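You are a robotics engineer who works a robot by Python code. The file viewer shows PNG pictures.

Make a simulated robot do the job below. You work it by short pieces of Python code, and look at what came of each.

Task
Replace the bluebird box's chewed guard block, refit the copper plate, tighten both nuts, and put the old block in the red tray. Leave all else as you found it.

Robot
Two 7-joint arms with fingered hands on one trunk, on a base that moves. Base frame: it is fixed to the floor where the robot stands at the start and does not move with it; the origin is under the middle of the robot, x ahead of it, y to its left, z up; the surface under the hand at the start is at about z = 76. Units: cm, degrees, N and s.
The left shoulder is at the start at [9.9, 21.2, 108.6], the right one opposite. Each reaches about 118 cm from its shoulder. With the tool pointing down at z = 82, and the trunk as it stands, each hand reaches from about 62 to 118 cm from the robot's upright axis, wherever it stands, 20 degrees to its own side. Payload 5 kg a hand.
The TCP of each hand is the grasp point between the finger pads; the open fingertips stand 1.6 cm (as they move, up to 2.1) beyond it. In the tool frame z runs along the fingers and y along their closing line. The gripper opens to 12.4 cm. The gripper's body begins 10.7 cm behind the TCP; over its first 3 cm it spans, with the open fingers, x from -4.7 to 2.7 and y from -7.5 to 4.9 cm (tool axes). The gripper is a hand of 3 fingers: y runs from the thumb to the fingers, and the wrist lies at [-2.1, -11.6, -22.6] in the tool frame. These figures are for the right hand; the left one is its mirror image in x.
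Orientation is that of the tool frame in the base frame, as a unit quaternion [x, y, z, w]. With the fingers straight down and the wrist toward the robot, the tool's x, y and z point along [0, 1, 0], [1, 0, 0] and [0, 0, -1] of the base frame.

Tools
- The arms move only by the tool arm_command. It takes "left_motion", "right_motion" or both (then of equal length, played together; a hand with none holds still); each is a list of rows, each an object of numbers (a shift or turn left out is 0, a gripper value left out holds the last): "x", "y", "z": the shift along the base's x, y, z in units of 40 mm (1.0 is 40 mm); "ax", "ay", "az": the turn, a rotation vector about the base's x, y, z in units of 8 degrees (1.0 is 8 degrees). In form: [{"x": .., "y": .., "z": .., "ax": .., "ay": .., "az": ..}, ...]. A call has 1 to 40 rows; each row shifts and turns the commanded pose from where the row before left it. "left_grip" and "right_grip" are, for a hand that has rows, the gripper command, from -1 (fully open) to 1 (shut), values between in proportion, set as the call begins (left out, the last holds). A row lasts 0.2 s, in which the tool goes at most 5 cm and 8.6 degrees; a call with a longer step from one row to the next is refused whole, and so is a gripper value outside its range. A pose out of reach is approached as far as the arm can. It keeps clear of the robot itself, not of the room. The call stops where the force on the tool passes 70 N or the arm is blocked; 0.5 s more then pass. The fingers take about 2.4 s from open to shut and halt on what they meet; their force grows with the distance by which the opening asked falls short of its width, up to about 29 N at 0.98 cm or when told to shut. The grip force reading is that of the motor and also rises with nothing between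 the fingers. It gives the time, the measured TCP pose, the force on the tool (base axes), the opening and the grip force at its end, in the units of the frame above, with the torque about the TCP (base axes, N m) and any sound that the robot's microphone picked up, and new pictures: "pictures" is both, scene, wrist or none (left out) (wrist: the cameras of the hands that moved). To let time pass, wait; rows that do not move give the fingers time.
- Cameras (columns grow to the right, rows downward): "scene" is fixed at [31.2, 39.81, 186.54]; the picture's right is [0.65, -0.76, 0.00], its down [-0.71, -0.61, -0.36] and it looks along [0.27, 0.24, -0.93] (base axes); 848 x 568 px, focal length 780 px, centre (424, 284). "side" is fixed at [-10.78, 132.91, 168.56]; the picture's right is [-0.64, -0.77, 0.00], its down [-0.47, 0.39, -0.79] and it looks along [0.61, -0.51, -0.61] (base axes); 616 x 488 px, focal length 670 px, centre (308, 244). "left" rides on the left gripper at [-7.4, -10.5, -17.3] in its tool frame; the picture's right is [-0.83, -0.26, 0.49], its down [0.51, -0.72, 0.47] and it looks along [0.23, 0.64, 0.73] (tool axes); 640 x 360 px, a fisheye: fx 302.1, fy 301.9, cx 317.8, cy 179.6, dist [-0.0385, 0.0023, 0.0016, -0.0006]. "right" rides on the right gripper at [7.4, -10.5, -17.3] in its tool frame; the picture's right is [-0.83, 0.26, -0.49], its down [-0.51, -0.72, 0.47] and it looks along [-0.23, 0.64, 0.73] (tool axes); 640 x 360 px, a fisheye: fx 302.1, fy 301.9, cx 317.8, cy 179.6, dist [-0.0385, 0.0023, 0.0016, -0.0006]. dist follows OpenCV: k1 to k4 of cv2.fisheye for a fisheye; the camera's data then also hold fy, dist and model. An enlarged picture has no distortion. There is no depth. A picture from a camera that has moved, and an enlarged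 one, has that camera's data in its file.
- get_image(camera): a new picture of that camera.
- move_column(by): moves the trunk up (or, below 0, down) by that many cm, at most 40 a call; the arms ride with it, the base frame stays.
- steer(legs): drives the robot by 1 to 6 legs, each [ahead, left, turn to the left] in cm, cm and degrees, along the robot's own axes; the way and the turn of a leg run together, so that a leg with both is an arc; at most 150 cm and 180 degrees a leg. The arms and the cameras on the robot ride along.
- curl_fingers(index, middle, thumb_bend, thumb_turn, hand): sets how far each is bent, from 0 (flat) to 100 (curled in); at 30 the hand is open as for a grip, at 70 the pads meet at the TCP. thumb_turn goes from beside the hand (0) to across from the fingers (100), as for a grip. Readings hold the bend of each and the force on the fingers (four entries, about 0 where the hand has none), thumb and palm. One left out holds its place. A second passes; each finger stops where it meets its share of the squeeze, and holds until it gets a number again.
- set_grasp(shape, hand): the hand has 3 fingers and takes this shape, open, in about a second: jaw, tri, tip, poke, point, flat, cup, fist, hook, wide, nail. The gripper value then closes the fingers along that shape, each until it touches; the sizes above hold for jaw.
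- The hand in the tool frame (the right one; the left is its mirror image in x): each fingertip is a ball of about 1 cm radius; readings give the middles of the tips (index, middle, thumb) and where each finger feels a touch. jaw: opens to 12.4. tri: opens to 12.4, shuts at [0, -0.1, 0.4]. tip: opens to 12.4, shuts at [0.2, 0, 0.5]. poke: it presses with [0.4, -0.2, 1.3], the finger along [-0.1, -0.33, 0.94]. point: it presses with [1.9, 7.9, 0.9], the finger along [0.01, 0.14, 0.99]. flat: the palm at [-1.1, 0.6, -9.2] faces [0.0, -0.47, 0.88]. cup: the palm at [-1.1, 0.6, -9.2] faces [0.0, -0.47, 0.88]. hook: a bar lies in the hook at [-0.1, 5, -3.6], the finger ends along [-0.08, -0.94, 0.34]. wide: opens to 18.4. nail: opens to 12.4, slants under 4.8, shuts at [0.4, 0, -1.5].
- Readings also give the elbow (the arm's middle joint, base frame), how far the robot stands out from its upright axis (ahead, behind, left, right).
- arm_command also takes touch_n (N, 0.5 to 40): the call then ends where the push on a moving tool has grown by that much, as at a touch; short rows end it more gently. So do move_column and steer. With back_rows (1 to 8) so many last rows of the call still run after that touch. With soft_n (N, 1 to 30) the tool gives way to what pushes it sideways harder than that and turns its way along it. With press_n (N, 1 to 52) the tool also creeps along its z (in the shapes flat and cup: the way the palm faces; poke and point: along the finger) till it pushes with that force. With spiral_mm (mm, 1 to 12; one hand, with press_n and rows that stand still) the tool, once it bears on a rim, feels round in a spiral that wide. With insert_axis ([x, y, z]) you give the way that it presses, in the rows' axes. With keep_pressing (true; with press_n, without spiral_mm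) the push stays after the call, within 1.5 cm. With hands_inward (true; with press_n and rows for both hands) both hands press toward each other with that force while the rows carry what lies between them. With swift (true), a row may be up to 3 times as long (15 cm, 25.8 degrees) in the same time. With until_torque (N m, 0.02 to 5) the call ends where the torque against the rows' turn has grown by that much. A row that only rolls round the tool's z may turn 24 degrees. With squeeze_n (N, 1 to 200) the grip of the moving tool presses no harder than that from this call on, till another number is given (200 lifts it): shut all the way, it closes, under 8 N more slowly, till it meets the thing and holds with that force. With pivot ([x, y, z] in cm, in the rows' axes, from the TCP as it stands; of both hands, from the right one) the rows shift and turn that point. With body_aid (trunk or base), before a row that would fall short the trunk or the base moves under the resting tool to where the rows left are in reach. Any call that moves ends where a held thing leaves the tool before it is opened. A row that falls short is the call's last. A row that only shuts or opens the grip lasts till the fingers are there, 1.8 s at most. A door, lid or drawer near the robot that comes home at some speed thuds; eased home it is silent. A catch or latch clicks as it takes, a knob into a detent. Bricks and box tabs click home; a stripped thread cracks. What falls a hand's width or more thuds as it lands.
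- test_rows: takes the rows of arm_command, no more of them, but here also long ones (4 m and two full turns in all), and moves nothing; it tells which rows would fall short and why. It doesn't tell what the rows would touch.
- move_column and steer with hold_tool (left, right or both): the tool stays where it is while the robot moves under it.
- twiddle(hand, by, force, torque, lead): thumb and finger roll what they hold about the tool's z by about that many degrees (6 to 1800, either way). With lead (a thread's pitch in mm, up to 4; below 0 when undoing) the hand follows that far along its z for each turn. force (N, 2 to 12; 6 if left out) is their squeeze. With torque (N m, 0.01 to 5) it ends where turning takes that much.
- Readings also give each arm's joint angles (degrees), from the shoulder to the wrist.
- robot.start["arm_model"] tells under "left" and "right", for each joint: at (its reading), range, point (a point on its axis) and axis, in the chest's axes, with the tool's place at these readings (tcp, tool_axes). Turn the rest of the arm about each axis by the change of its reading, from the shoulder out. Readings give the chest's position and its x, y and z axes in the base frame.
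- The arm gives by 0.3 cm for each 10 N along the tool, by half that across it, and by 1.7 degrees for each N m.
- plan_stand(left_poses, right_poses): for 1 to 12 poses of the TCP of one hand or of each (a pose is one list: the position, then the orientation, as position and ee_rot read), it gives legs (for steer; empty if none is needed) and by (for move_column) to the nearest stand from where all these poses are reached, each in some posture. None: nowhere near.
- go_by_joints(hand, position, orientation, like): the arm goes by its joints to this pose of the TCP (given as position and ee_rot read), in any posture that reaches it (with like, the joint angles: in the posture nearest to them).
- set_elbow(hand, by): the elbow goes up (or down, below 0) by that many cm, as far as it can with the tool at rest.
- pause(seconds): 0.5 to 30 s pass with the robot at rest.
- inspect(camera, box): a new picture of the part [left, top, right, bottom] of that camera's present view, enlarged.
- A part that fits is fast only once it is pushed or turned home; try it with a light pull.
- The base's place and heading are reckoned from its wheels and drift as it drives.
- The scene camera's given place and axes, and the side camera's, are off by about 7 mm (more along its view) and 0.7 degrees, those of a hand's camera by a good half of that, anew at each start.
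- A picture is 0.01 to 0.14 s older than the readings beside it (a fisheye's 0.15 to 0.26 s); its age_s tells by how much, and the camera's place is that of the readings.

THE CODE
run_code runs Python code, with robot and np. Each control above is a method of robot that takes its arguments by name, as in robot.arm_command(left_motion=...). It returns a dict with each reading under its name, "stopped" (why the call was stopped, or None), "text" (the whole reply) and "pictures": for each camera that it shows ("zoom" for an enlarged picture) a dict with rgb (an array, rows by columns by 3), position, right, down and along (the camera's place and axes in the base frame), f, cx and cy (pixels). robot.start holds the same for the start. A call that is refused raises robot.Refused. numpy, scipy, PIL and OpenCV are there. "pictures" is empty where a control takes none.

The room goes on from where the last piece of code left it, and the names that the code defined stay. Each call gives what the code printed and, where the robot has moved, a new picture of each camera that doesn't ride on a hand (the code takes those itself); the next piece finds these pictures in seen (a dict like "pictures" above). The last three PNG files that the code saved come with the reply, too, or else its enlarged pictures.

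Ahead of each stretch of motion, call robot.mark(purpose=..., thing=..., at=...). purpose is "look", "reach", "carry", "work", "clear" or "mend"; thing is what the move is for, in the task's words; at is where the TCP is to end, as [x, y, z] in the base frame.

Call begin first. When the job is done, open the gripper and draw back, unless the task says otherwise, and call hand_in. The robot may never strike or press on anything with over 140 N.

Request:
begin()

```text
The code runs in /workdir/runs/start0.
t: 0.0
left_position: [53.98, 56.23, 115.11]
left_ee_rot: [0.707, 0.707, -0.001, 0.0]
left_wrist_force: [-0.3, -1.0, -0.5]
left_torque: [0.0, 0.03, -0.01]
left_width: 12.35
left_grasp_force: 0.0
left_shape: jaw
left_bend: [30.0, 30.0, 30.0, 97.0]
left_finger forces: [0.0, 0.1, 0.1, 0.1, 0.0, 0.0]
left_fingertips: [[-0.9, 7.13, 0.37], [1.62, 7.11, 0.53], [0.06, -7.23, 0.18]]
left_joint angles: [40.1, 84.5, 41.3, 112.3, 88.8, -99.2, 18.8]
left_elbow: [12.89, 69.08, 106.4]
right_position: [68.25, 12.96, 113.75]
right_ee_rot: [0.707, 0.707, 0.001, 0.0]
right_wrist_force: [0.3, 0.1, 0.5]
right_torque: [0.0, 0.01, 0.01]
right_width: 12.35
right_grasp_force: 0.0
right_shape: jaw
right_bend: [30.0, 30.0, 30.0, 97.0]
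right_finger forces: [0.0, 0.0, 0.0, 0.0, 0.1, 0.0]
right_fingertips: [[0.9, 7.12, 0.32], [-1.54, 7.21, 0.54], [0.02, -7.2, 0.2]]
right_joint angles: [131.9, 11.9, -61.0, 102.9, 62.1, -115.2, 76.6]
right_elbow: [56.93, -27.83, 115.24]
trunk travel left (down, up): [-27.5, 28.8]
robot x, y, heading: [-0.2, 0.0, 0.2]
stands out: [77.7, 29.7, 76.7, 35.8]
chest position: [8.29, 0.01, 109.85]
chest axes: [[0.8074, 0.0, -0.59], [0.0, 1.0, 0.0], [0.59, 0.0, 0.8074]]
at 0 s; pictures: scene, side
```

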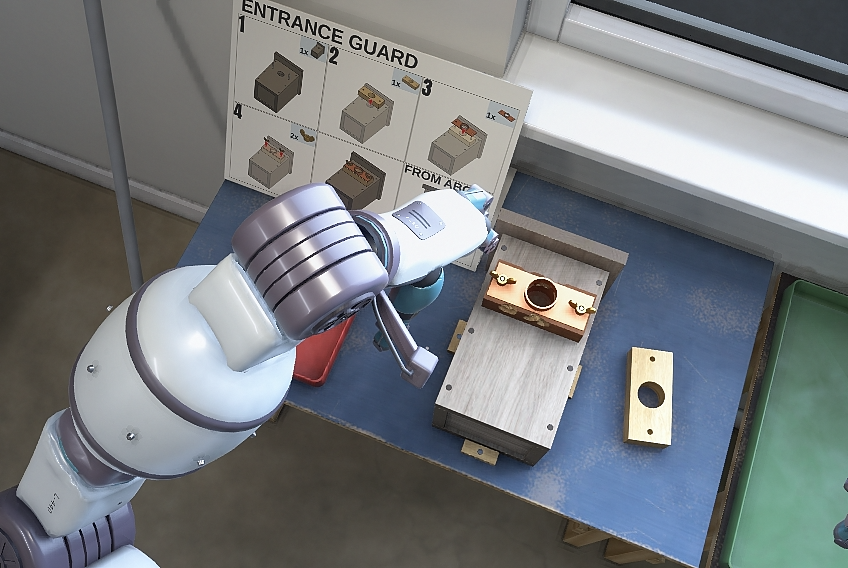

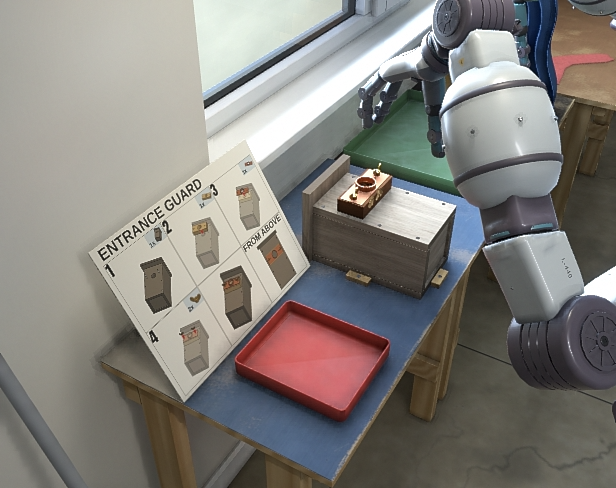

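```python
from PIL import Image
import json
def save(p,name):
    Image.fromarray(np.asarray(p['rgb']).astype(np.uint8)).save(name)
print(robot.start.keys())
r=robot.inspect(camera='scene',box=[470,230,620,360]); save(r['pictures']['zoom'],'a.png')
print({k:v for k,v in r['pictures']['zoom'].items() if k!='rgb'}, r['pictures']['zoom']['rgb'].shape)
r=robot.inspect(camera='side',box=[80,130,320,410]); save(r['pictures']['zoom'],'b.png')
r=robot.inspect(camera='side',box=[320,150,420,230]); save(r['pictures']['zoom'],'c.png')
print(robot.start['arm_model'])
```

```text
dict_keys(['stopped', 'text', 't', 'left_position', 'left_ee_rot', 'left_wrist_force', 'left_torque', 'left_width', 'left_grasp_force', 'left_shape', 'left_bend', 'left_finger forces', 'left_fingertips', 'left_joint angles', 'left_elbow', 'right_position', 'right_ee_rot', 'right_wrist_force', 'right_torque', 'right_width', 'right_grasp_force', 'right_shape', 'right_bend', 'right_finger forces', 'right_fingertips', 'right_joint angles', 'right_elbow', 'trunk travel left (down, up)', 'robot x, y, heading', 'stands out', 'chest position', 'chest axes', 'pictures', 'arm_model'])
{'position': array([ 31.2 ,  39.81, 186.54]), 'right': array([ 0.654 , -0.7565,  0.    ]), 'down': array([-0.7051, -0.6095, -0.3624]), 'along': array([ 0.2741,  0.237 , -0.932 ]), 'f': 3409.2, 'cx': -104.7, 'cy': 235.9, 'age_s': 0.026} (568, 848, 3)
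{'left': {'at': [40.08, 84.49, 41.27, 112.25, 88.75, -99.2, 18.82], 'range': [[-66.0, 170.0], [-23.0, 147.0], [-147.0, 147.0], [2.0, 144.0], [-164.0, 164.0], [-115.0, 115.0], [-172.0, 172.0]], 'point': [[2.0, 12.8, 0.0], [2.0, 21.17, 0.0], [2.89, 35.46, -1.05], [5.5, 69.02, 0.03], [7.58, 67.92, 14.42], [11.11, 58.36, 42.67], [16.37, 58.36, 41.07]], 'axis': [[0.0, -1.0, 0.0], [0.7652, 0.0, 0.6438], [-0.0618, -0.9954, 0.0734], [0.9864, -0.0721, -0.1477], [-0.1176, 0.3183, -0.9407], [-0.0934, -0.9466, -0.3087], [-0.9571, 0.0, 0.2896]], 'slides': [False, False, False, False, False, False, False], 'tcp': [33.76, 56.22, 31.29], 'tool_axes': [[0.0, 1.0, 0.0], [0.8073, 0.0, 0.5901], [0.5901, 0.0, -0.8073]]}, 'right': {'at': [131.86, 11.91, -61.04, 102.86, 62.06, -115.16, 76.64], 'range': [[-66.0, 170.0], [-23.0, 147.0], [-147.0, 147.0], [2.0, 144.0], [-164.0, 164.0], [-115.0, 115.0], [-172.0, 172.0]], 'point': [[2.0, -12.79, 0.0], [2.0, -21.17, 0.0], [12.46, -24.13, 9.37], [36.18, -27.97, 32.97], [33.69, -15.57, 40.21], [23.3, 10.88, 49.93], [28.57, 10.88, 48.34]], 'axis': [[0.0, -1.0, 0.0], [0.6674, 0.0, -0.7447], [0.7287, -0.2064, 0.653], [-0.6583, -0.4737, 0.585], [-0.3461, 0.8806, 0.3237], [0.2821, -0.2314, 0.9311], [0.957, -0.0002, -0.2901]], 'slides': [False, False, False, False, False, False, False], 'tcp': [45.95, 13.01, 38.55], 'tool_axes': [[0.0003, 1.0, 0.0002], [0.8076, -0.0003, 0.5897], [0.5897, 0.0001, -0.8076]]}}
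at 0 s; pictures: a.png, b.png, c.png
```

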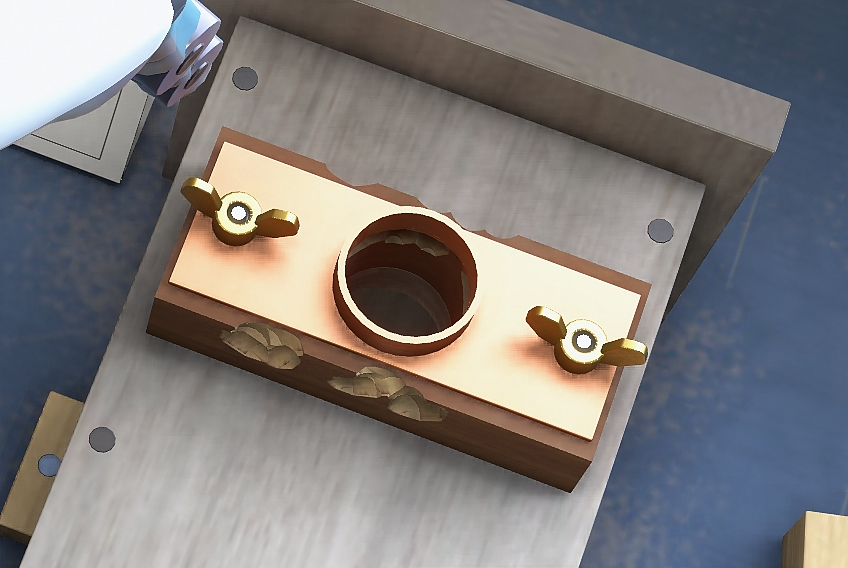

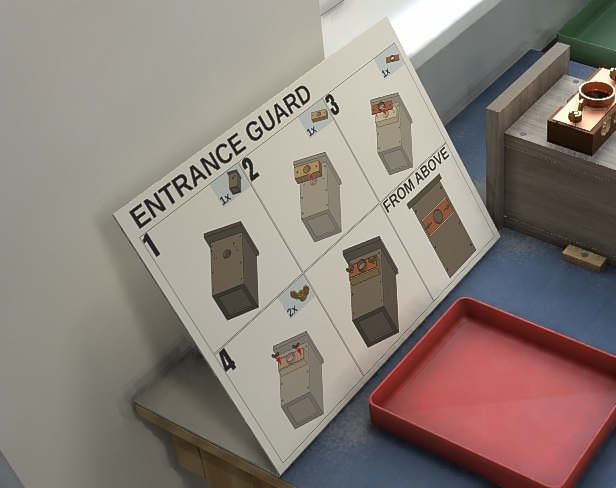

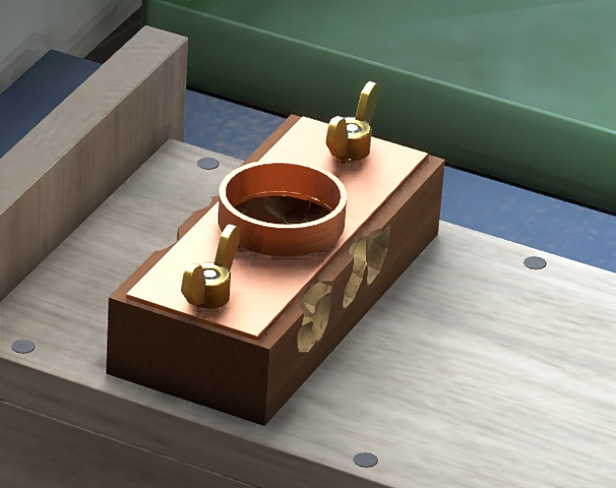

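```python
Z={}
def zoom(cam,box,name):
    r=robot.inspect(camera=cam,box=box); p=r['pictures']['zoom']; save(p,name+'.png'); Z[name]=p; return p
zoom('scene',[220,0,540,220],'sheet')
zoom('scene',[575,335,725,455],'newblock')
zoom('side',[200,200,310,330],'sheet2')
```

```text
at 0 s; pictures: sheet.png, newblock.png, sheet2.png
```

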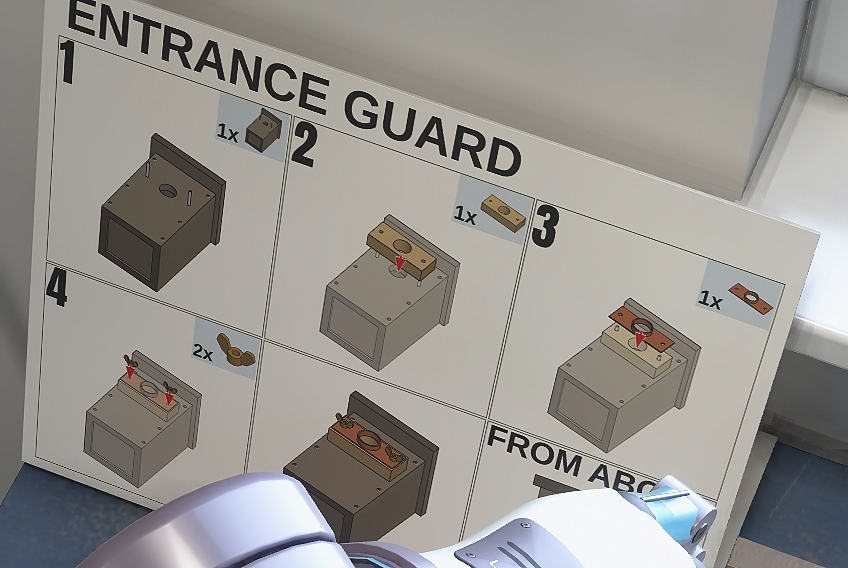

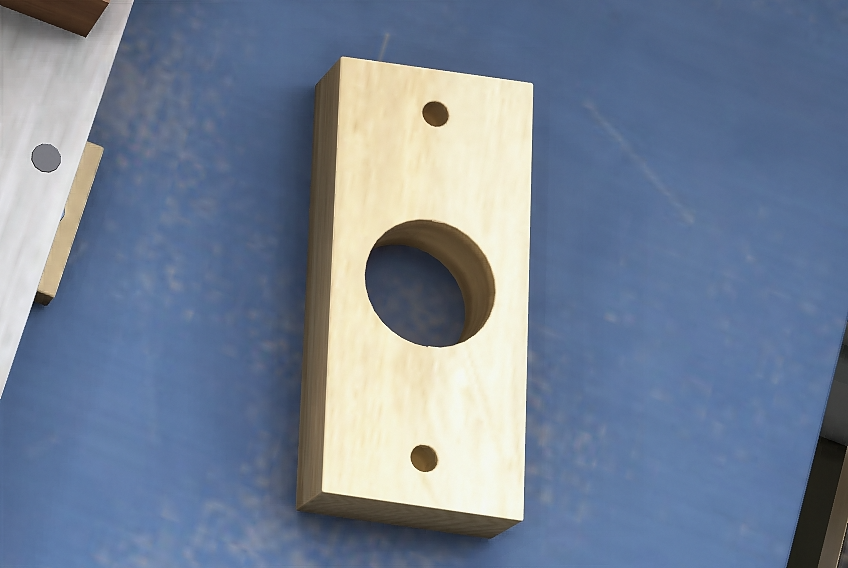

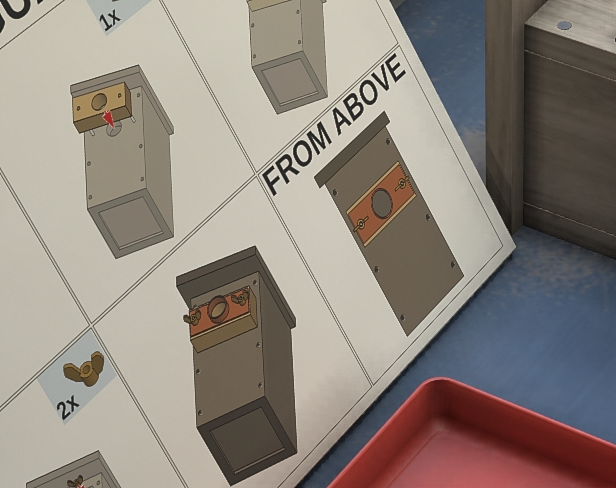

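```python
np.set_printoptions(precision=2,suppress=True,linewidth=160)
def ray(p,u,v):
    d=np.array(p['along'])+np.array(p['right'])*(u-p['cx'])/p['f']+np.array(p['down'])*(v-p['cy'])/p.get('fy',p['f'])
    return np.array(p['position'],float), d/np.linalg.norm(d)
def tri(*obs):
    A=np.zeros((3,3));b=np.zeros(3);rs=[]
    for p,u,v in obs:
        o,d=ray(p,u,v);M=np.eye(3)-np.outer(d,d);A+=M;b+=M@o;rs.append((o,M))
    x=np.linalg.solve(A,b)
    return x,[round(float(np.linalg.norm(M@(x-o))),2) for o,M in rs]
def onz(p,u,v,z):
    o,d=ray(p,u,v);return o+d*(z-o[2])/d[2]
def proj(p,X):
    d=np.array(X)-np.array(p['position']);w=d@p['along']
    return np.array([p['cx']+p['f']*(d@p['right'])/w,p['cy']+p['f']*(d@p['down'])/w])
A=zoom('scene',[470,230,620,360],'A')
C=zoom('side',[320,150,420,230],'C')
pts={'studL':((239,213),(211,274)),'studR':((583,341),(353,128)),
 'blk NL top':((155,295),(269,347)),'blk NL bot':((146,331),(265,424)),'blk FL top':((222,127),(109,296)),'blk NR top':((591,459),(445,160)),'blk FR top':((651,284),(293,115)),
 'plate NL':((169,283),(254,337)),'plate FL':((225,142),(127,295)),'plate NR':((593,437),(429,153)),
 'nail FL':((245,78),(23,346)),'nail FR':((660,231),(207,163)),'nail L2':((102,439),(365,460)),'collar':((408,274),(283,193))}
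for k,(a,c) in pts.items():
    print(k,*tri((A,*a),(C,*c)))
S=robot.get_image(camera='scene')['pictures']['scene'];D=robot.get_image(camera='side')['pictures']['side']
print('table corner',tri((S,225,180),(D,101,363)))
zoom('side',[225,285,400,425],'tray')
zoom('side',[290,140,470,310],'box')
zoom('scene',[400,200,680,480],'box2')
```

```text
studL [65.47 56.27 96.74] [1.02, 1.02]
studR [68.84 46.58 96.71] [1.08, 1.08]
blk NL top [62.31 56.67 95.81] [1.03, 1.03]
blk NL bot [62.24 56.69 92.9 ] [1.04, 1.04]
blk FL top [67.67 58.54 95.71] [1.07, 1.07]
blk NR top [66.59 44.39 95.68] [1.08, 1.08]
blk FR top [71.97 46.23 95.59] [1.1, 1.1]
plate NL [62.92 56.64 95.8 ] [1.11, 1.11]
plate FL [67.3  58.14 95.79] [1.04, 1.04]
plate NR [67.06 44.71 95.87] [1.07, 1.07]
nail FL [70.54 59.62 92.74] [1.07, 1.07]
nail FR [74.87 47.26 92.65] [1.18, 1.18]
nail L2 [58.87 55.56 92.86] [1.06, 1.06]
collar [67.11 51.49 96.99] [1.08, 1.08]
table corner (array([ 61.1 , 106.4 ,  83.84]), [8.43, 8.43])
at 0 s; pictures: tray.png, box.png, box2.png
```

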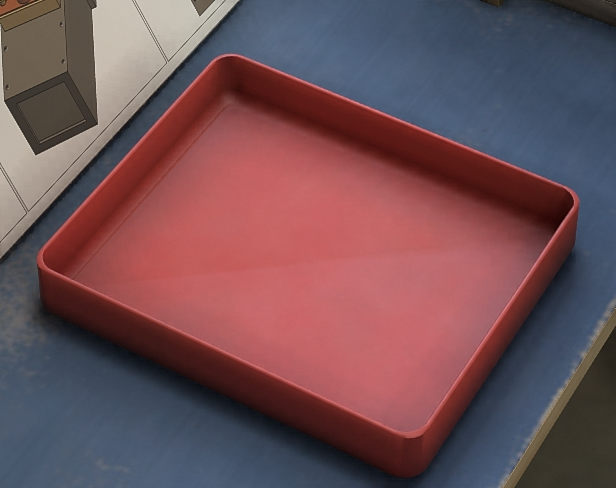

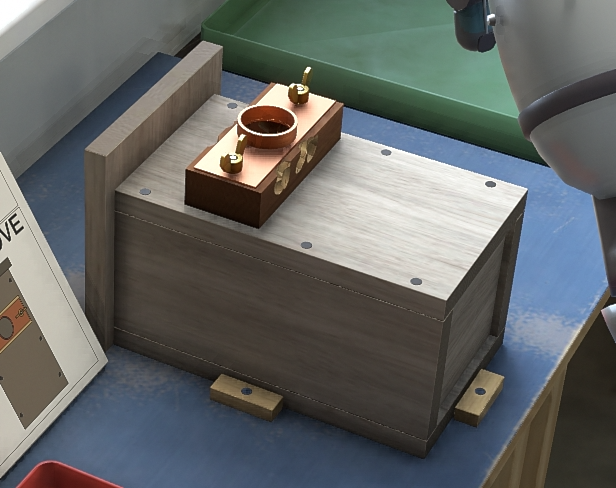

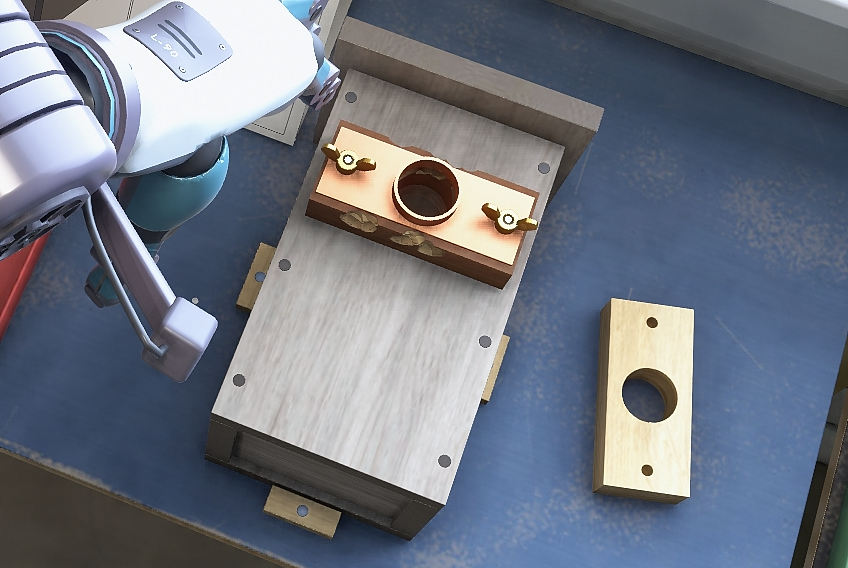

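```python
L0=robot.get_image(camera='left')['pictures']['left']; save(L0,'L0.png')
R0=robot.get_image(camera='right')['pictures']['right']; save(R0,'R0.png')
print({k:v for k,v in L0.items() if k!='rgb'})
print({k:v for k,v in R0.items() if k!='rgb'})
zoom('side',[340,20,480,170],'hand')
```

```text
{'position': array([ 43.67,  48.68, 132.36]), 'right': array([-0.26, -0.83, -0.49]), 'down': array([-0.72,  0.51, -0.47]), 'along': array([ 0.64,  0.23, -0.73]), 'f': 302.1, 'cx': 317.8, 'cy': 179.6, 'fy': 301.9, 'dist': array([-0.04,  0.  ,  0.  , -0.  ]), 'model': 'fisheye', 'age_s': 0.251}
{'position': array([ 57.59,  20.45, 131.02]), 'right': array([ 0.26, -0.83,  0.49]), 'down': array([-0.72, -0.51, -0.47]), 'along': array([ 0.64, -0.23, -0.73]), 'f': 302.1, 'cx': 317.8, 'cy': 179.6, 'fy': 301.9, 'dist': array([-0.04,  0.  ,  0.  , -0.  ]), 'model': 'fisheye', 'age_s': 0.209}
at 0 s; pictures: L0.png, R0.png, hand.png
```

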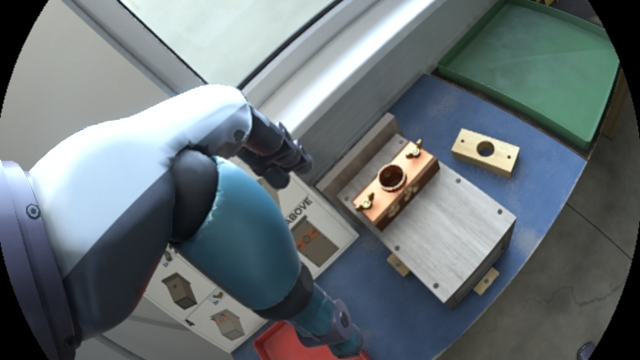

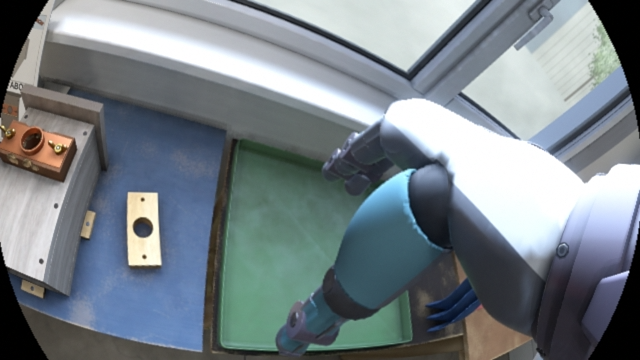

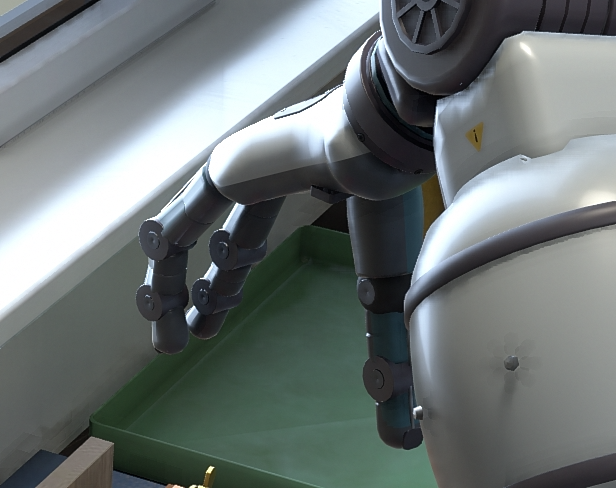

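```python
p=zoom('left',[340,120,460,240],'Lz1'); print(p['rgb'].shape,{k:v for k,v in p.items() if k!='rgb'})
zoom('left',[420,110,540,200],'Lz2')
zoom('right',[0,95,170,280],'Rz1')
```

```text
(640, 640, 3) {'position': array([ 43.67,  48.68, 132.36]), 'right': array([-0.26, -0.83, -0.49]), 'down': array([-0.72,  0.51, -0.47]), 'along': array([ 0.64,  0.23, -0.73]), 'f': 1423.4, 'cx': -104.7, 'cy': 317.9, 'age_s': 0.251}
at 0 s; pictures: Lz1.png, Lz2.png, Rz1.png
```

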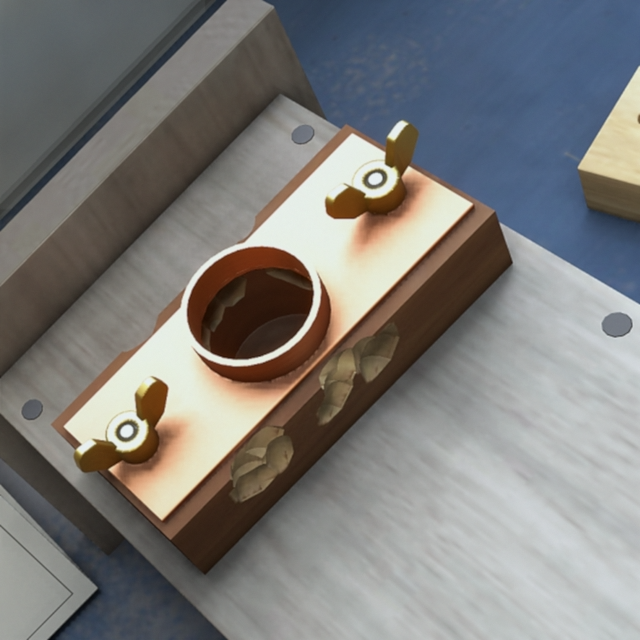

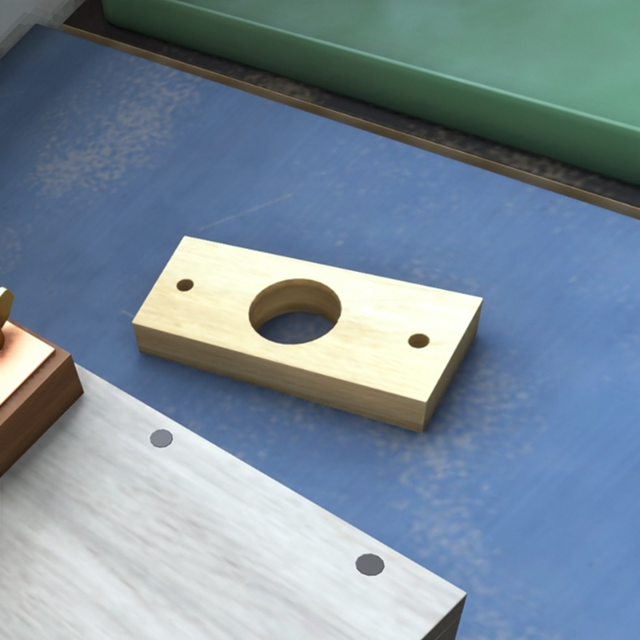

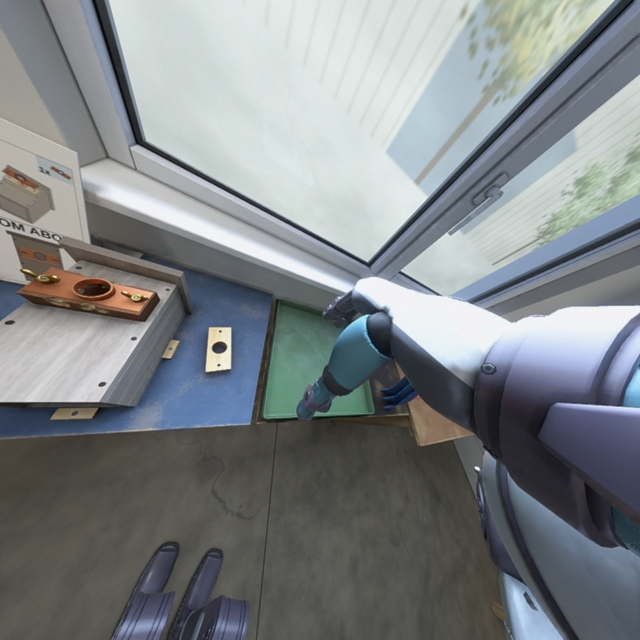

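```python
zoom('right',[110,185,180,275],'Rz2')
zoom('right',[25,125,95,185],'Rz3')
zoom('left',[380,200,520,320],'Lz3')
```

```text
at 0 s; pictures: Rz2.png, Rz3.png, Lz3.png
```

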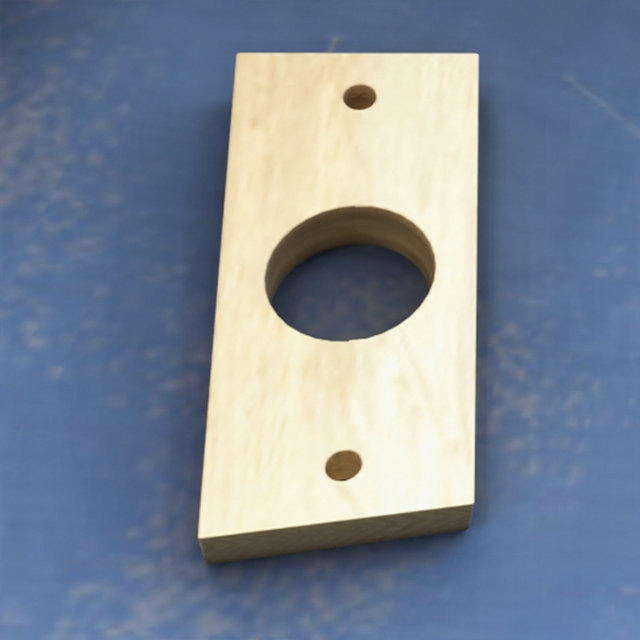

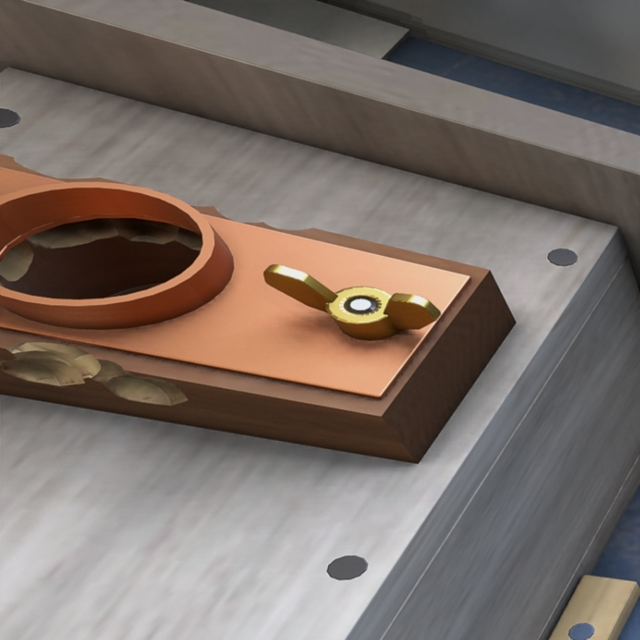

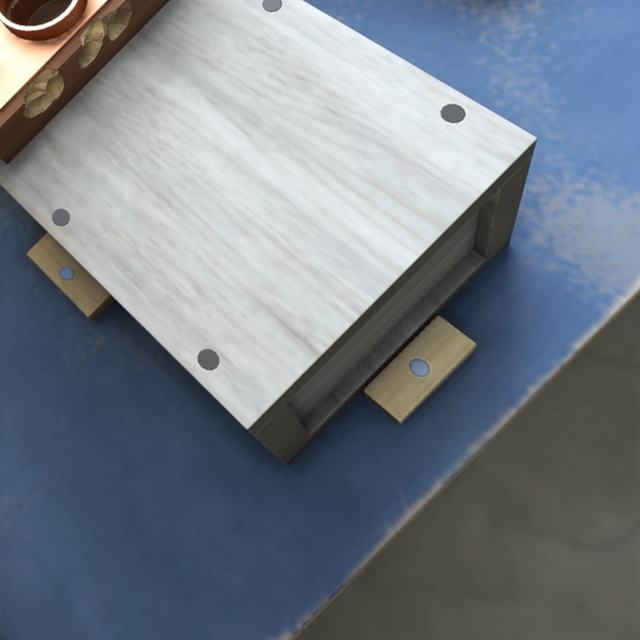

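```python
from scipy.optimize import least_squares
from scipy.spatial.transform import Rotation as Rot
camof={'A':'scene','box2':'scene','newblock':'scene','C':'side','box':'side','tray':'side','Lz1':'left','Lz2':'left','Lz3':'left','Rz2':'right','Rz3':'right'}
OBS={
'studL':[('A',239,213),('C',211,274),('Lz1',127,431)],
'studR':[('A',583,341),('C',353,128),('Lz1',375,179),('Rz3',361,304)],
'nailFL':[('A',245,78),('C',23,346),('Lz1',32,409)],
'nailFR':[('A',660,231),('C',207,163),('Lz1',303,134),('Rz3',562,257)],
'nailL2':[('A',102,439),('C',365,460),('Lz3',61,217)],
'nailR2':[('C',535,263),('Lz1',617,325),('Lz2',161,438),('Rz3',345,567),('newblock',46,157)],
'nailL3':[('box2',239,380),('box',416,281),('Lz3',208,359)],
'nailR3':[('box2',444,461),('box',490,184),('Lz3',453,113),('Lz2',370,564)],
'cleatL':[('box',247,391),('Lz3',67,273),('A',49,465)],
'cleatN':[('box2',302,510),('box',481,391),('Lz3',421,367)],
'nbHF':[('newblock',435,113),('Lz2',185,285),('Rz2',360,97)],
'nbHN':[('newblock',424,458),('Lz2',418,340),('Rz2',343,465)],
'nbFL':[('newblock',341,57),('Lz2',133,324),('Rz2',236,53)],
'nbFR':[('newblock',533,83),('Lz2',184,237),('Rz2',479,53)],
'nbNR':[('newblock',523,520),('Lz2',483,297),('Rz2',474,504)],
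'nbNL':[('newblock',322,491),('Lz2',428,401),('Rz2',198,538)],
'nbNLb':[('newblock',297,510),('Lz2',423,431),('Rz2',208,563)],
'bNR':[('A',591,459),('C',445,160),('Lz1',495,210),('Rz3',384,416)],
'bNRb':[('A',571,492),('C',438,235),('Lz1',512,262),('Rz3',418,463)],
'bFR':[('A',651,284),('C',293,115),('Lz1',346,125),('Rz3',487,269)],
'bNL':[('A',155,295),('C',269,347),('Lz1',172,540)],
'bNLb':[('A',146,331),('C',265,424),('Lz1',206,572)],
'bFL':[('A',222,127),('C',109,296),('Lz1',53,425)],
'pNL':[('A',169,283),('C',254,337),('Lz1',163,520)],
'pFL':[('A',225,142),('C',127,295),('Lz1',65,428)],
'pNR':[('A',593,437),('C',429,153),('Lz1',473,204),('Rz3',380,396)],
'pFR':[('A',641,294),('Lz1',352,134),('Rz3',470,276)],
}
cams=['scene','side','left','right']
def corr(p,o):
    M=np.array([p['right'],p['down'],p['along']],float).T
    U,_,Vt=np.linalg.svd(M);M=U@Vt
    q=dict(p);q['position']=np.array(p['position'],float)+M@o[:3]
    M2=M@Rot.from_rotvec(np.radians(o[3:])).as_matrix()
    q['right'],q['down'],q['along']=M2.T
    return q
levels=[['nailFL','nailFR','nailL2','nailR2','nailL3','nailR3'],['nbHF','nbHN','nbFL','nbFR','nbNR','nbNL'],['bNR','bFR','bNL','bFL'],['cleatL','cleatN']]
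def BA(extra=None):
    global OFF,P
    names=list(OBS)
    x0=np.concatenate([np.zeros(24)]+[tri(*[(Z[n],u,v) for n,u,v in OBS[k]])[0] for k in names])
    def res(x):
        off={c:x[6*i:6*i+6] for i,c in enumerate(cams)}
        Q={n:corr(Z[n],off[c]) for n,c in camof.items()}
        Pp={k:x[24+3*i:27+3*i] for i,k in enumerate(names)}
        r=[]
        for k in names:
            for n,u,v in OBS[k]: r+=list((proj(Q[n],Pp[k])-[u,v])/1.2)
        for c in cams:
            s=np.array([.45,.45,.8,.45,.45,.45])*(1 if c in('scene','side') else .55)
            r+=list(off[c]/s)
        for l in levels:
            z=np.array([Pp[k][2] for k in l]); r+=list((z-z.mean())/.02)
        if extra: r+=list(extra(Pp,off))
        return np.array(r)
    s=least_squares(res,x0,loss='soft_l1',f_scale=2)
    OFF={c:s.x[6*i:6*i+6] for i,c in enumerate(cams)}
    P={k:s.x[24+3*i:27+3*i] for i,k in enumerate(names)}
    cov=np.linalg.inv(s.jac.T@s.jac)
    print('rms',np.sqrt(np.mean(s.fun**2)),'sd studL',np.sqrt(np.diag(cov))[24:27])
    return s
s=BA()
for c in cams: print(c,OFF[c])
for k in P: print(k,P[k])
n=np.linalg.norm
print(n(P['studL']-P['studR']),n(P['nbHF']-P['nbHN']),n(P['nbFL']-P['nbFR']),n(P['nbFL']-P['nbNL']))
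```

```text
rms 0.5249739240845157 sd studL [0.31 0.22 0.38]
scene [ 0.25  0.39 -0.22  0.47  0.98 -0.33]
side [0.34 0.34 0.16 0.15 0.48 0.08]
left [-0.01  0.17  0.48 -0.24  0.08  0.1 ]
right [ 0.14 -0.33 -0.37 -0.    0.02  0.3 ]
studL [66.37 54.67 96.23]
studR [69.75 44.87 96.23]
nailFL [71.55 57.99 92.19]
nailFR [75.85 45.48 92.18]
nailL2 [59.76 53.92 92.19]
nailR2 [64.06 41.43 92.19]
nailL3 [52.21 51.32 92.19]
nailR3 [56.51 38.81 92.19]
cleatL [61.77 56.63 79.52]
cleatN [50.99 43.92 79.52]
nbHF [76.71 33.69 81.05]
nbHN [67.99 28.07 81.06]
nbFL [76.28 36.84 81.06]
nbFR [79.43 32.01 81.05]
nbNR [68.38 24.89 81.05]
nbNL [65.26 29.73 81.06]
nbNLb [65.28 29.7  78.17]
bNR [67.51 42.6  95.14]
bNRb [67.49 42.62 92.16]
bFR [72.89 44.52 95.15]
bNL [63.2  55.05 95.15]
bNLb [63.2  55.03 92.23]
bFL [68.61 56.92 95.15]
pNL [63.81 55.02 95.22]
pFL [68.22 56.54 95.26]
pNR [67.93 42.98 95.35]
pFR [72.38 44.54 95.29]
10.366130034733661 10.371828303534842 5.76750279081255 13.112802327009742
at 0 s; pictures: none, as the robot has not moved
```

```python
from PIL import ImageDraw
def cz(name):
    return corr(Z[name],OFF[camof[name]])
def crop(p,X,half=70,scale=4,marks=(),grid=True):
    c=proj(p,X); u0,v0=int(c[0]-half),int(c[1]-half)
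    im=Image.fromarray(np.asarray(p['rgb']).astype(np.uint8)).crop((u0,v0,u0+2*half,v0+2*half)).resize((int(2*half*scale),int(2*half*scale)),Image.BICUBIC)
    d=ImageDraw.Draw(im)
    if grid:
        for u in range((u0//20+1)*20,u0+2*half,20):
            x=(u-u0+.5)*scale; d.line([(x,0),(x,8)],fill=(0,255,0)); d.text((x+2,8),str(u),fill=(0,255,0))
        for v in range((v0//20+1)*20,v0+2*half,20):
            y=(v-v0+.5)*scale; d.line([(0,y),(8,y)],fill=(0,255,0)); d.text((10,y-5),str(v),fill=(0,255,0))
    for m in marks:
        q=(proj(p,m)-[u0-.5,v0-.5])*scale; d.ellipse([q[0]-1.5,q[1]-1.5,q[0]+1.5,q[1]+1.5],fill=(255,0,255))
    return im
def mont(ims,name,cols=2):
    w=max(i.width for i in ims);h=max(i.height for i in ims);rows=(len(ims)+cols-1)//cols
    M=Image.new('RGB',(w*cols,h*rows))
    for k,i in enumerate(ims): M.paste(i,((k%cols)*w,(k//cols)*h))
    M.save(name)
mont([crop(cz(n_),P['studR'],half=h_,scale=560/2/h_) for n_,h_ in(('A',70),('C',70),('Lz1',70),('Rz3',112))],'nutR.png')
mont([crop(cz(n_),P['studL']) for n_ in('A','C','Lz1')],'nutL.png')
```

```text
at 0 s; pictures: nutR.png, nutL.png
```

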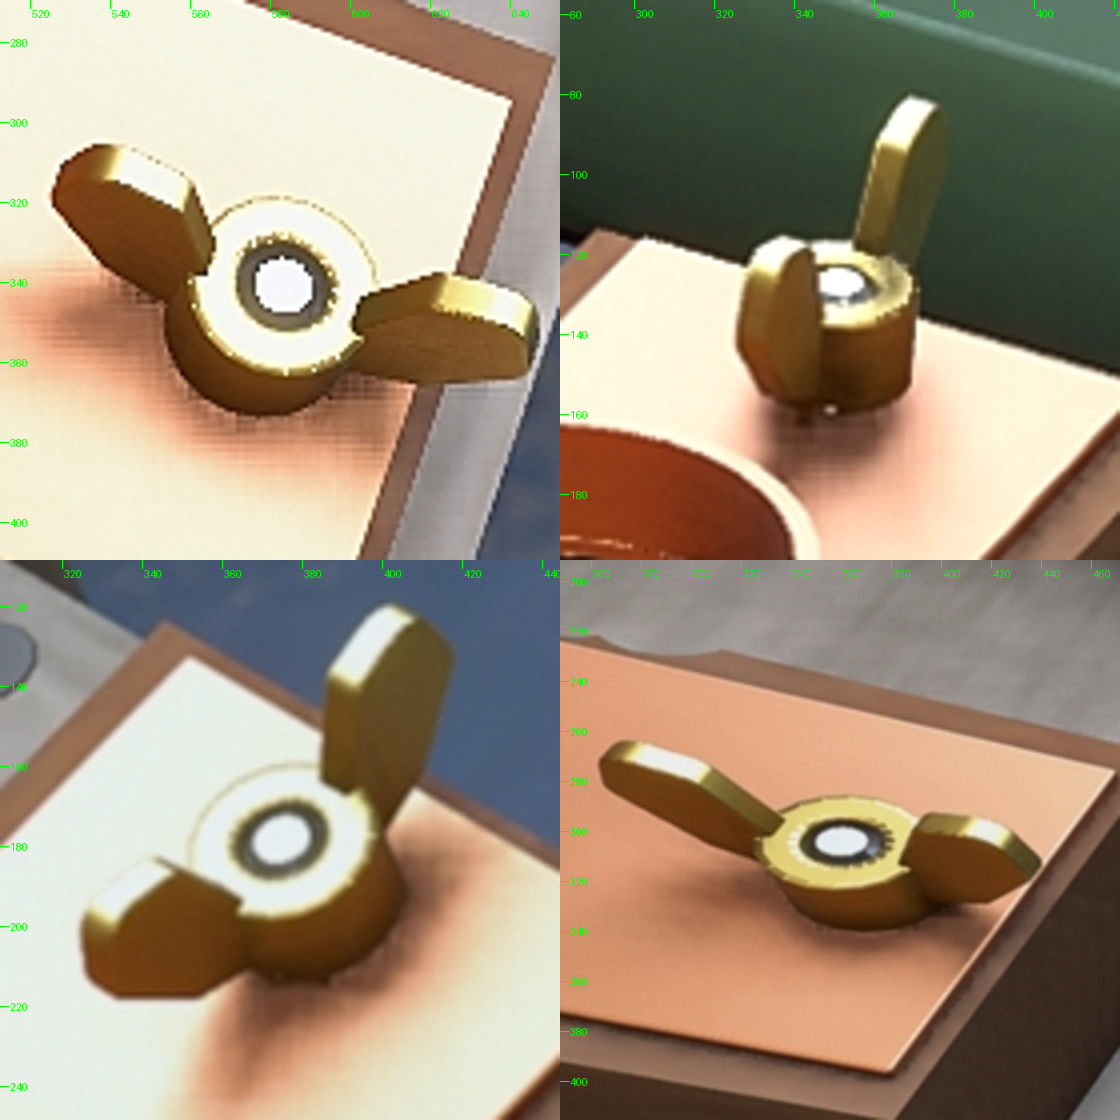

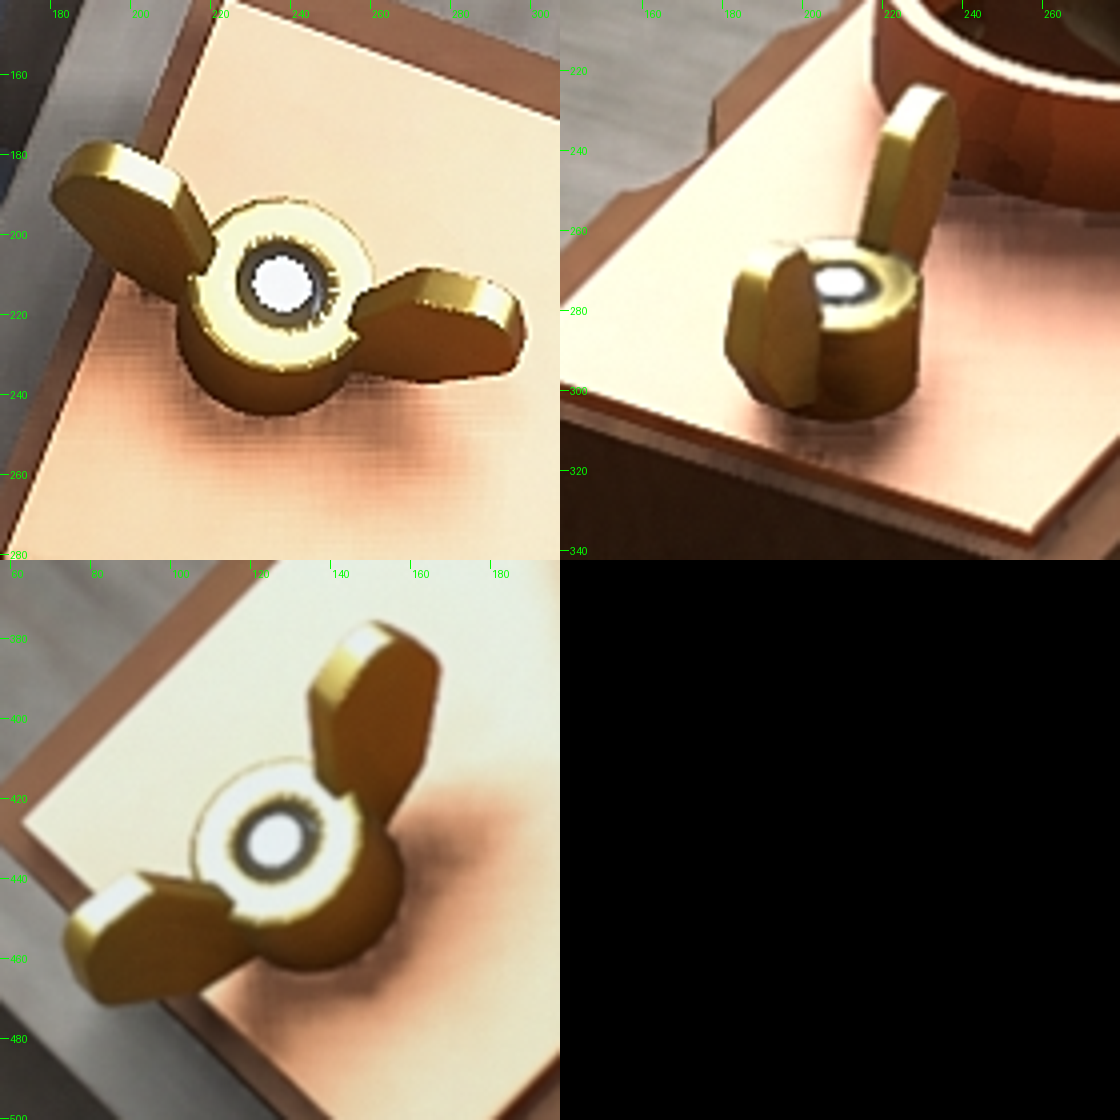

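```python
def T(*o): return tri(*[(cz(n_),u,v) for n_,u,v in o])
w1=T(('A',636,345),('C',371,83),('Lz1',403,124),('Rz3',418,297));w2=T(('A',540,310),('C',334,118),('Lz1',331,194),('Rz3',280,268))
print(w1,w2); d=w2[0]-w1[0]; print('R wing dir',np.degrees(np.arctan2(d[1],d[0])),n(d),(w1[0]+w2[0])/2)
w1=T(('A',287,216),('C',231,226),('Lz1',150,379));w2=T(('A',196,182),('C',191,267),('Lz1',81,448))
print(w1,w2); d=w2[0]-w1[0]; print('L wing dir',np.degrees(np.arctan2(d[1],d[0])),n(d),(w1[0]+w2[0])/2)
print('collar',T(('A',408,274),('C',283,193),('Lz1',254,305)))
cc=T(('A',408,274),('C',283,193),('Lz1',254,305))[0]
print('collar r',n(onz(cz('A'),477,274,cc[2])-onz(cz('A'),338,274,cc[2]))/2, 'inner',n(onz(cz('A'),470,274,cc[2])-onz(cz('A'),345,274,cc[2]))/2)
print('hub d',n(onz(cz('A'),560,341,96.23)-onz(cz('A'),606,341,96.23)),'stud d',n(onz(cz('A'),571,341,96.23)-onz(cz('A'),595,341,96.23)),'span',n(onz(cz('A'),526,316,97)-onz(cz('A'),646,352,97)))
print('hole d',n(onz(cz('newblock'),422,113,81.05)-onz(cz('newblock'),448.5,113,81.05)),'big',n(onz(cz('newblock'),365,283,81.05)-onz(cz('newblock'),495,283,81.05)))
print('roof near R',T(('A',775,152),('C',187,38),('Lz1',274,8)),'far R',T(('A',790,103),('C',149,26)))
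print('roof near L',T(('box',104,157),('box2',334,43)))
for u,v in((225,53),(583,195),(418,440),(33,265)): print('tray',onz(cz('tray'),u,v,81.0))
Sc=corr(S,OFF['scene']);Dc=corr(D,OFF['side'])
print('tray corner',tri((Sc,320,385),(Dc,390,343)))
print('sheet TR',tri((Sc,533,91),(Dc,245,140)),'BR',tri((Sc,474,271),(Dc,309,266)),'BL',tri((Sc,225,180),(Dc,184,402)),'TL',onz(Dc,88,252,107))
for u,v in((517,170),(775,260),(703,568),(285,402)): print('table',onz(Sc,u,v,78.1))
def Rh(psi): # tool down, closing line heading psi
    c,s_=np.cos(np.radians(psi)),np.sin(np.radians(psi))
    return np.array([[-s_,c,0],[c,s_,0],[0,0,-1]]).T
def quat(psi): return Rot.from_matrix(Rh(psi)).as_quat()
st=robot.start
tgt=np.array([66.37,54.67,97.0])
d=(tgt-np.array(st['left_position']))/4
rows=[dict(x=d[0],y=d[1],z=d[2],az=29/8)]+[dict(az=15/8)]*12
print(robot.test_rows(left_motion=rows)['text'])
rows=[dict(x=d[0],y=d[1],z=d[2],az=29/8)]+[dict(az=-15/8)]*14
print(robot.test_rows(left_motion=rows)['text'])
```

```text
(array([70.26, 43.54, 97.22]), [0.1, 0.02, 0.07, 0.06]) (array([69.33, 46.22, 97.26]), [0.1, 0.07, 0.01, 0.07])
R wing dir 109.1371433754512 2.8306480729087973 [69.79 44.88 97.24]
(array([66.85, 53.34, 97.25]), [0.08, 0.02, 0.09]) (array([65.95, 55.98, 97.25]), [0.05, 0.02, 0.06])
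L wing dir 108.8849697659656 2.7824476002427403 [66.4  54.66 97.25]
collar (array([67.99, 49.78, 96.43]), [0.06, 0.07, 0.11])
collar r 1.9821643943431 inner 1.7825218841970232
hub d 1.307162889498601 stud d 0.6819980209430663 span 3.466915062834521
hole d 0.7941349372530324 big 3.827208244251343
roof near R (array([78.49, 44.2 , 95.54]), [0.02, 0.04, 0.03]) far R (array([79.97, 44.74, 95.63]), [0.03, 0.03])
roof near L (array([72.59, 60.65, 95.5 ]), [0.22, 0.22])
tray [64.07 73.2  81.  ]
tray [43.74 65.91 81.  ]
tray [37.74 83.08 81.  ]
tray [58.08 90.39 81.  ]
tray corner (array([43.4 , 66.44, 81.01]), [0.14, 0.14])
sheet TR (array([ 85.66,  66.35, 104.33]), [0.07, 0.07]) BR (array([71.42, 61.69, 78.76]), [0.07, 0.07]) BL (array([ 57.7 , 100.91,  78.63]), [0.1, 0.1]) TL [ 68.87 106.91 107.  ]
table [89.6  67.71 78.1 ]
table [103.38  28.27  78.1 ]
table [58.76 12.2  78.1 ]
table [38.61 69.13 78.1 ]
left hand would fall short: row 11, 12, 13 (row 11: joint 2, 7 at its end (1 is at the shoulder); short by 0.1 cm and 4.0 degrees; another posture of the arm reaches the last pose; with body_aid the robot looks for a place from which the rows are in reach)
left fingertips at the last pose, as now bent (base frame): [[59.7, 52.0, 96.6], [61.0, 49.8, 96.5], [72.7, 58.2, 96.8]]
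every row is in reach
left fingertips at the last pose, as now bent (base frame): [[59.3, 55.7, 96.6], [59.3, 53.2, 96.5], [73.6, 54.5, 96.8]]
at 0 s; pictures: scene, side
```

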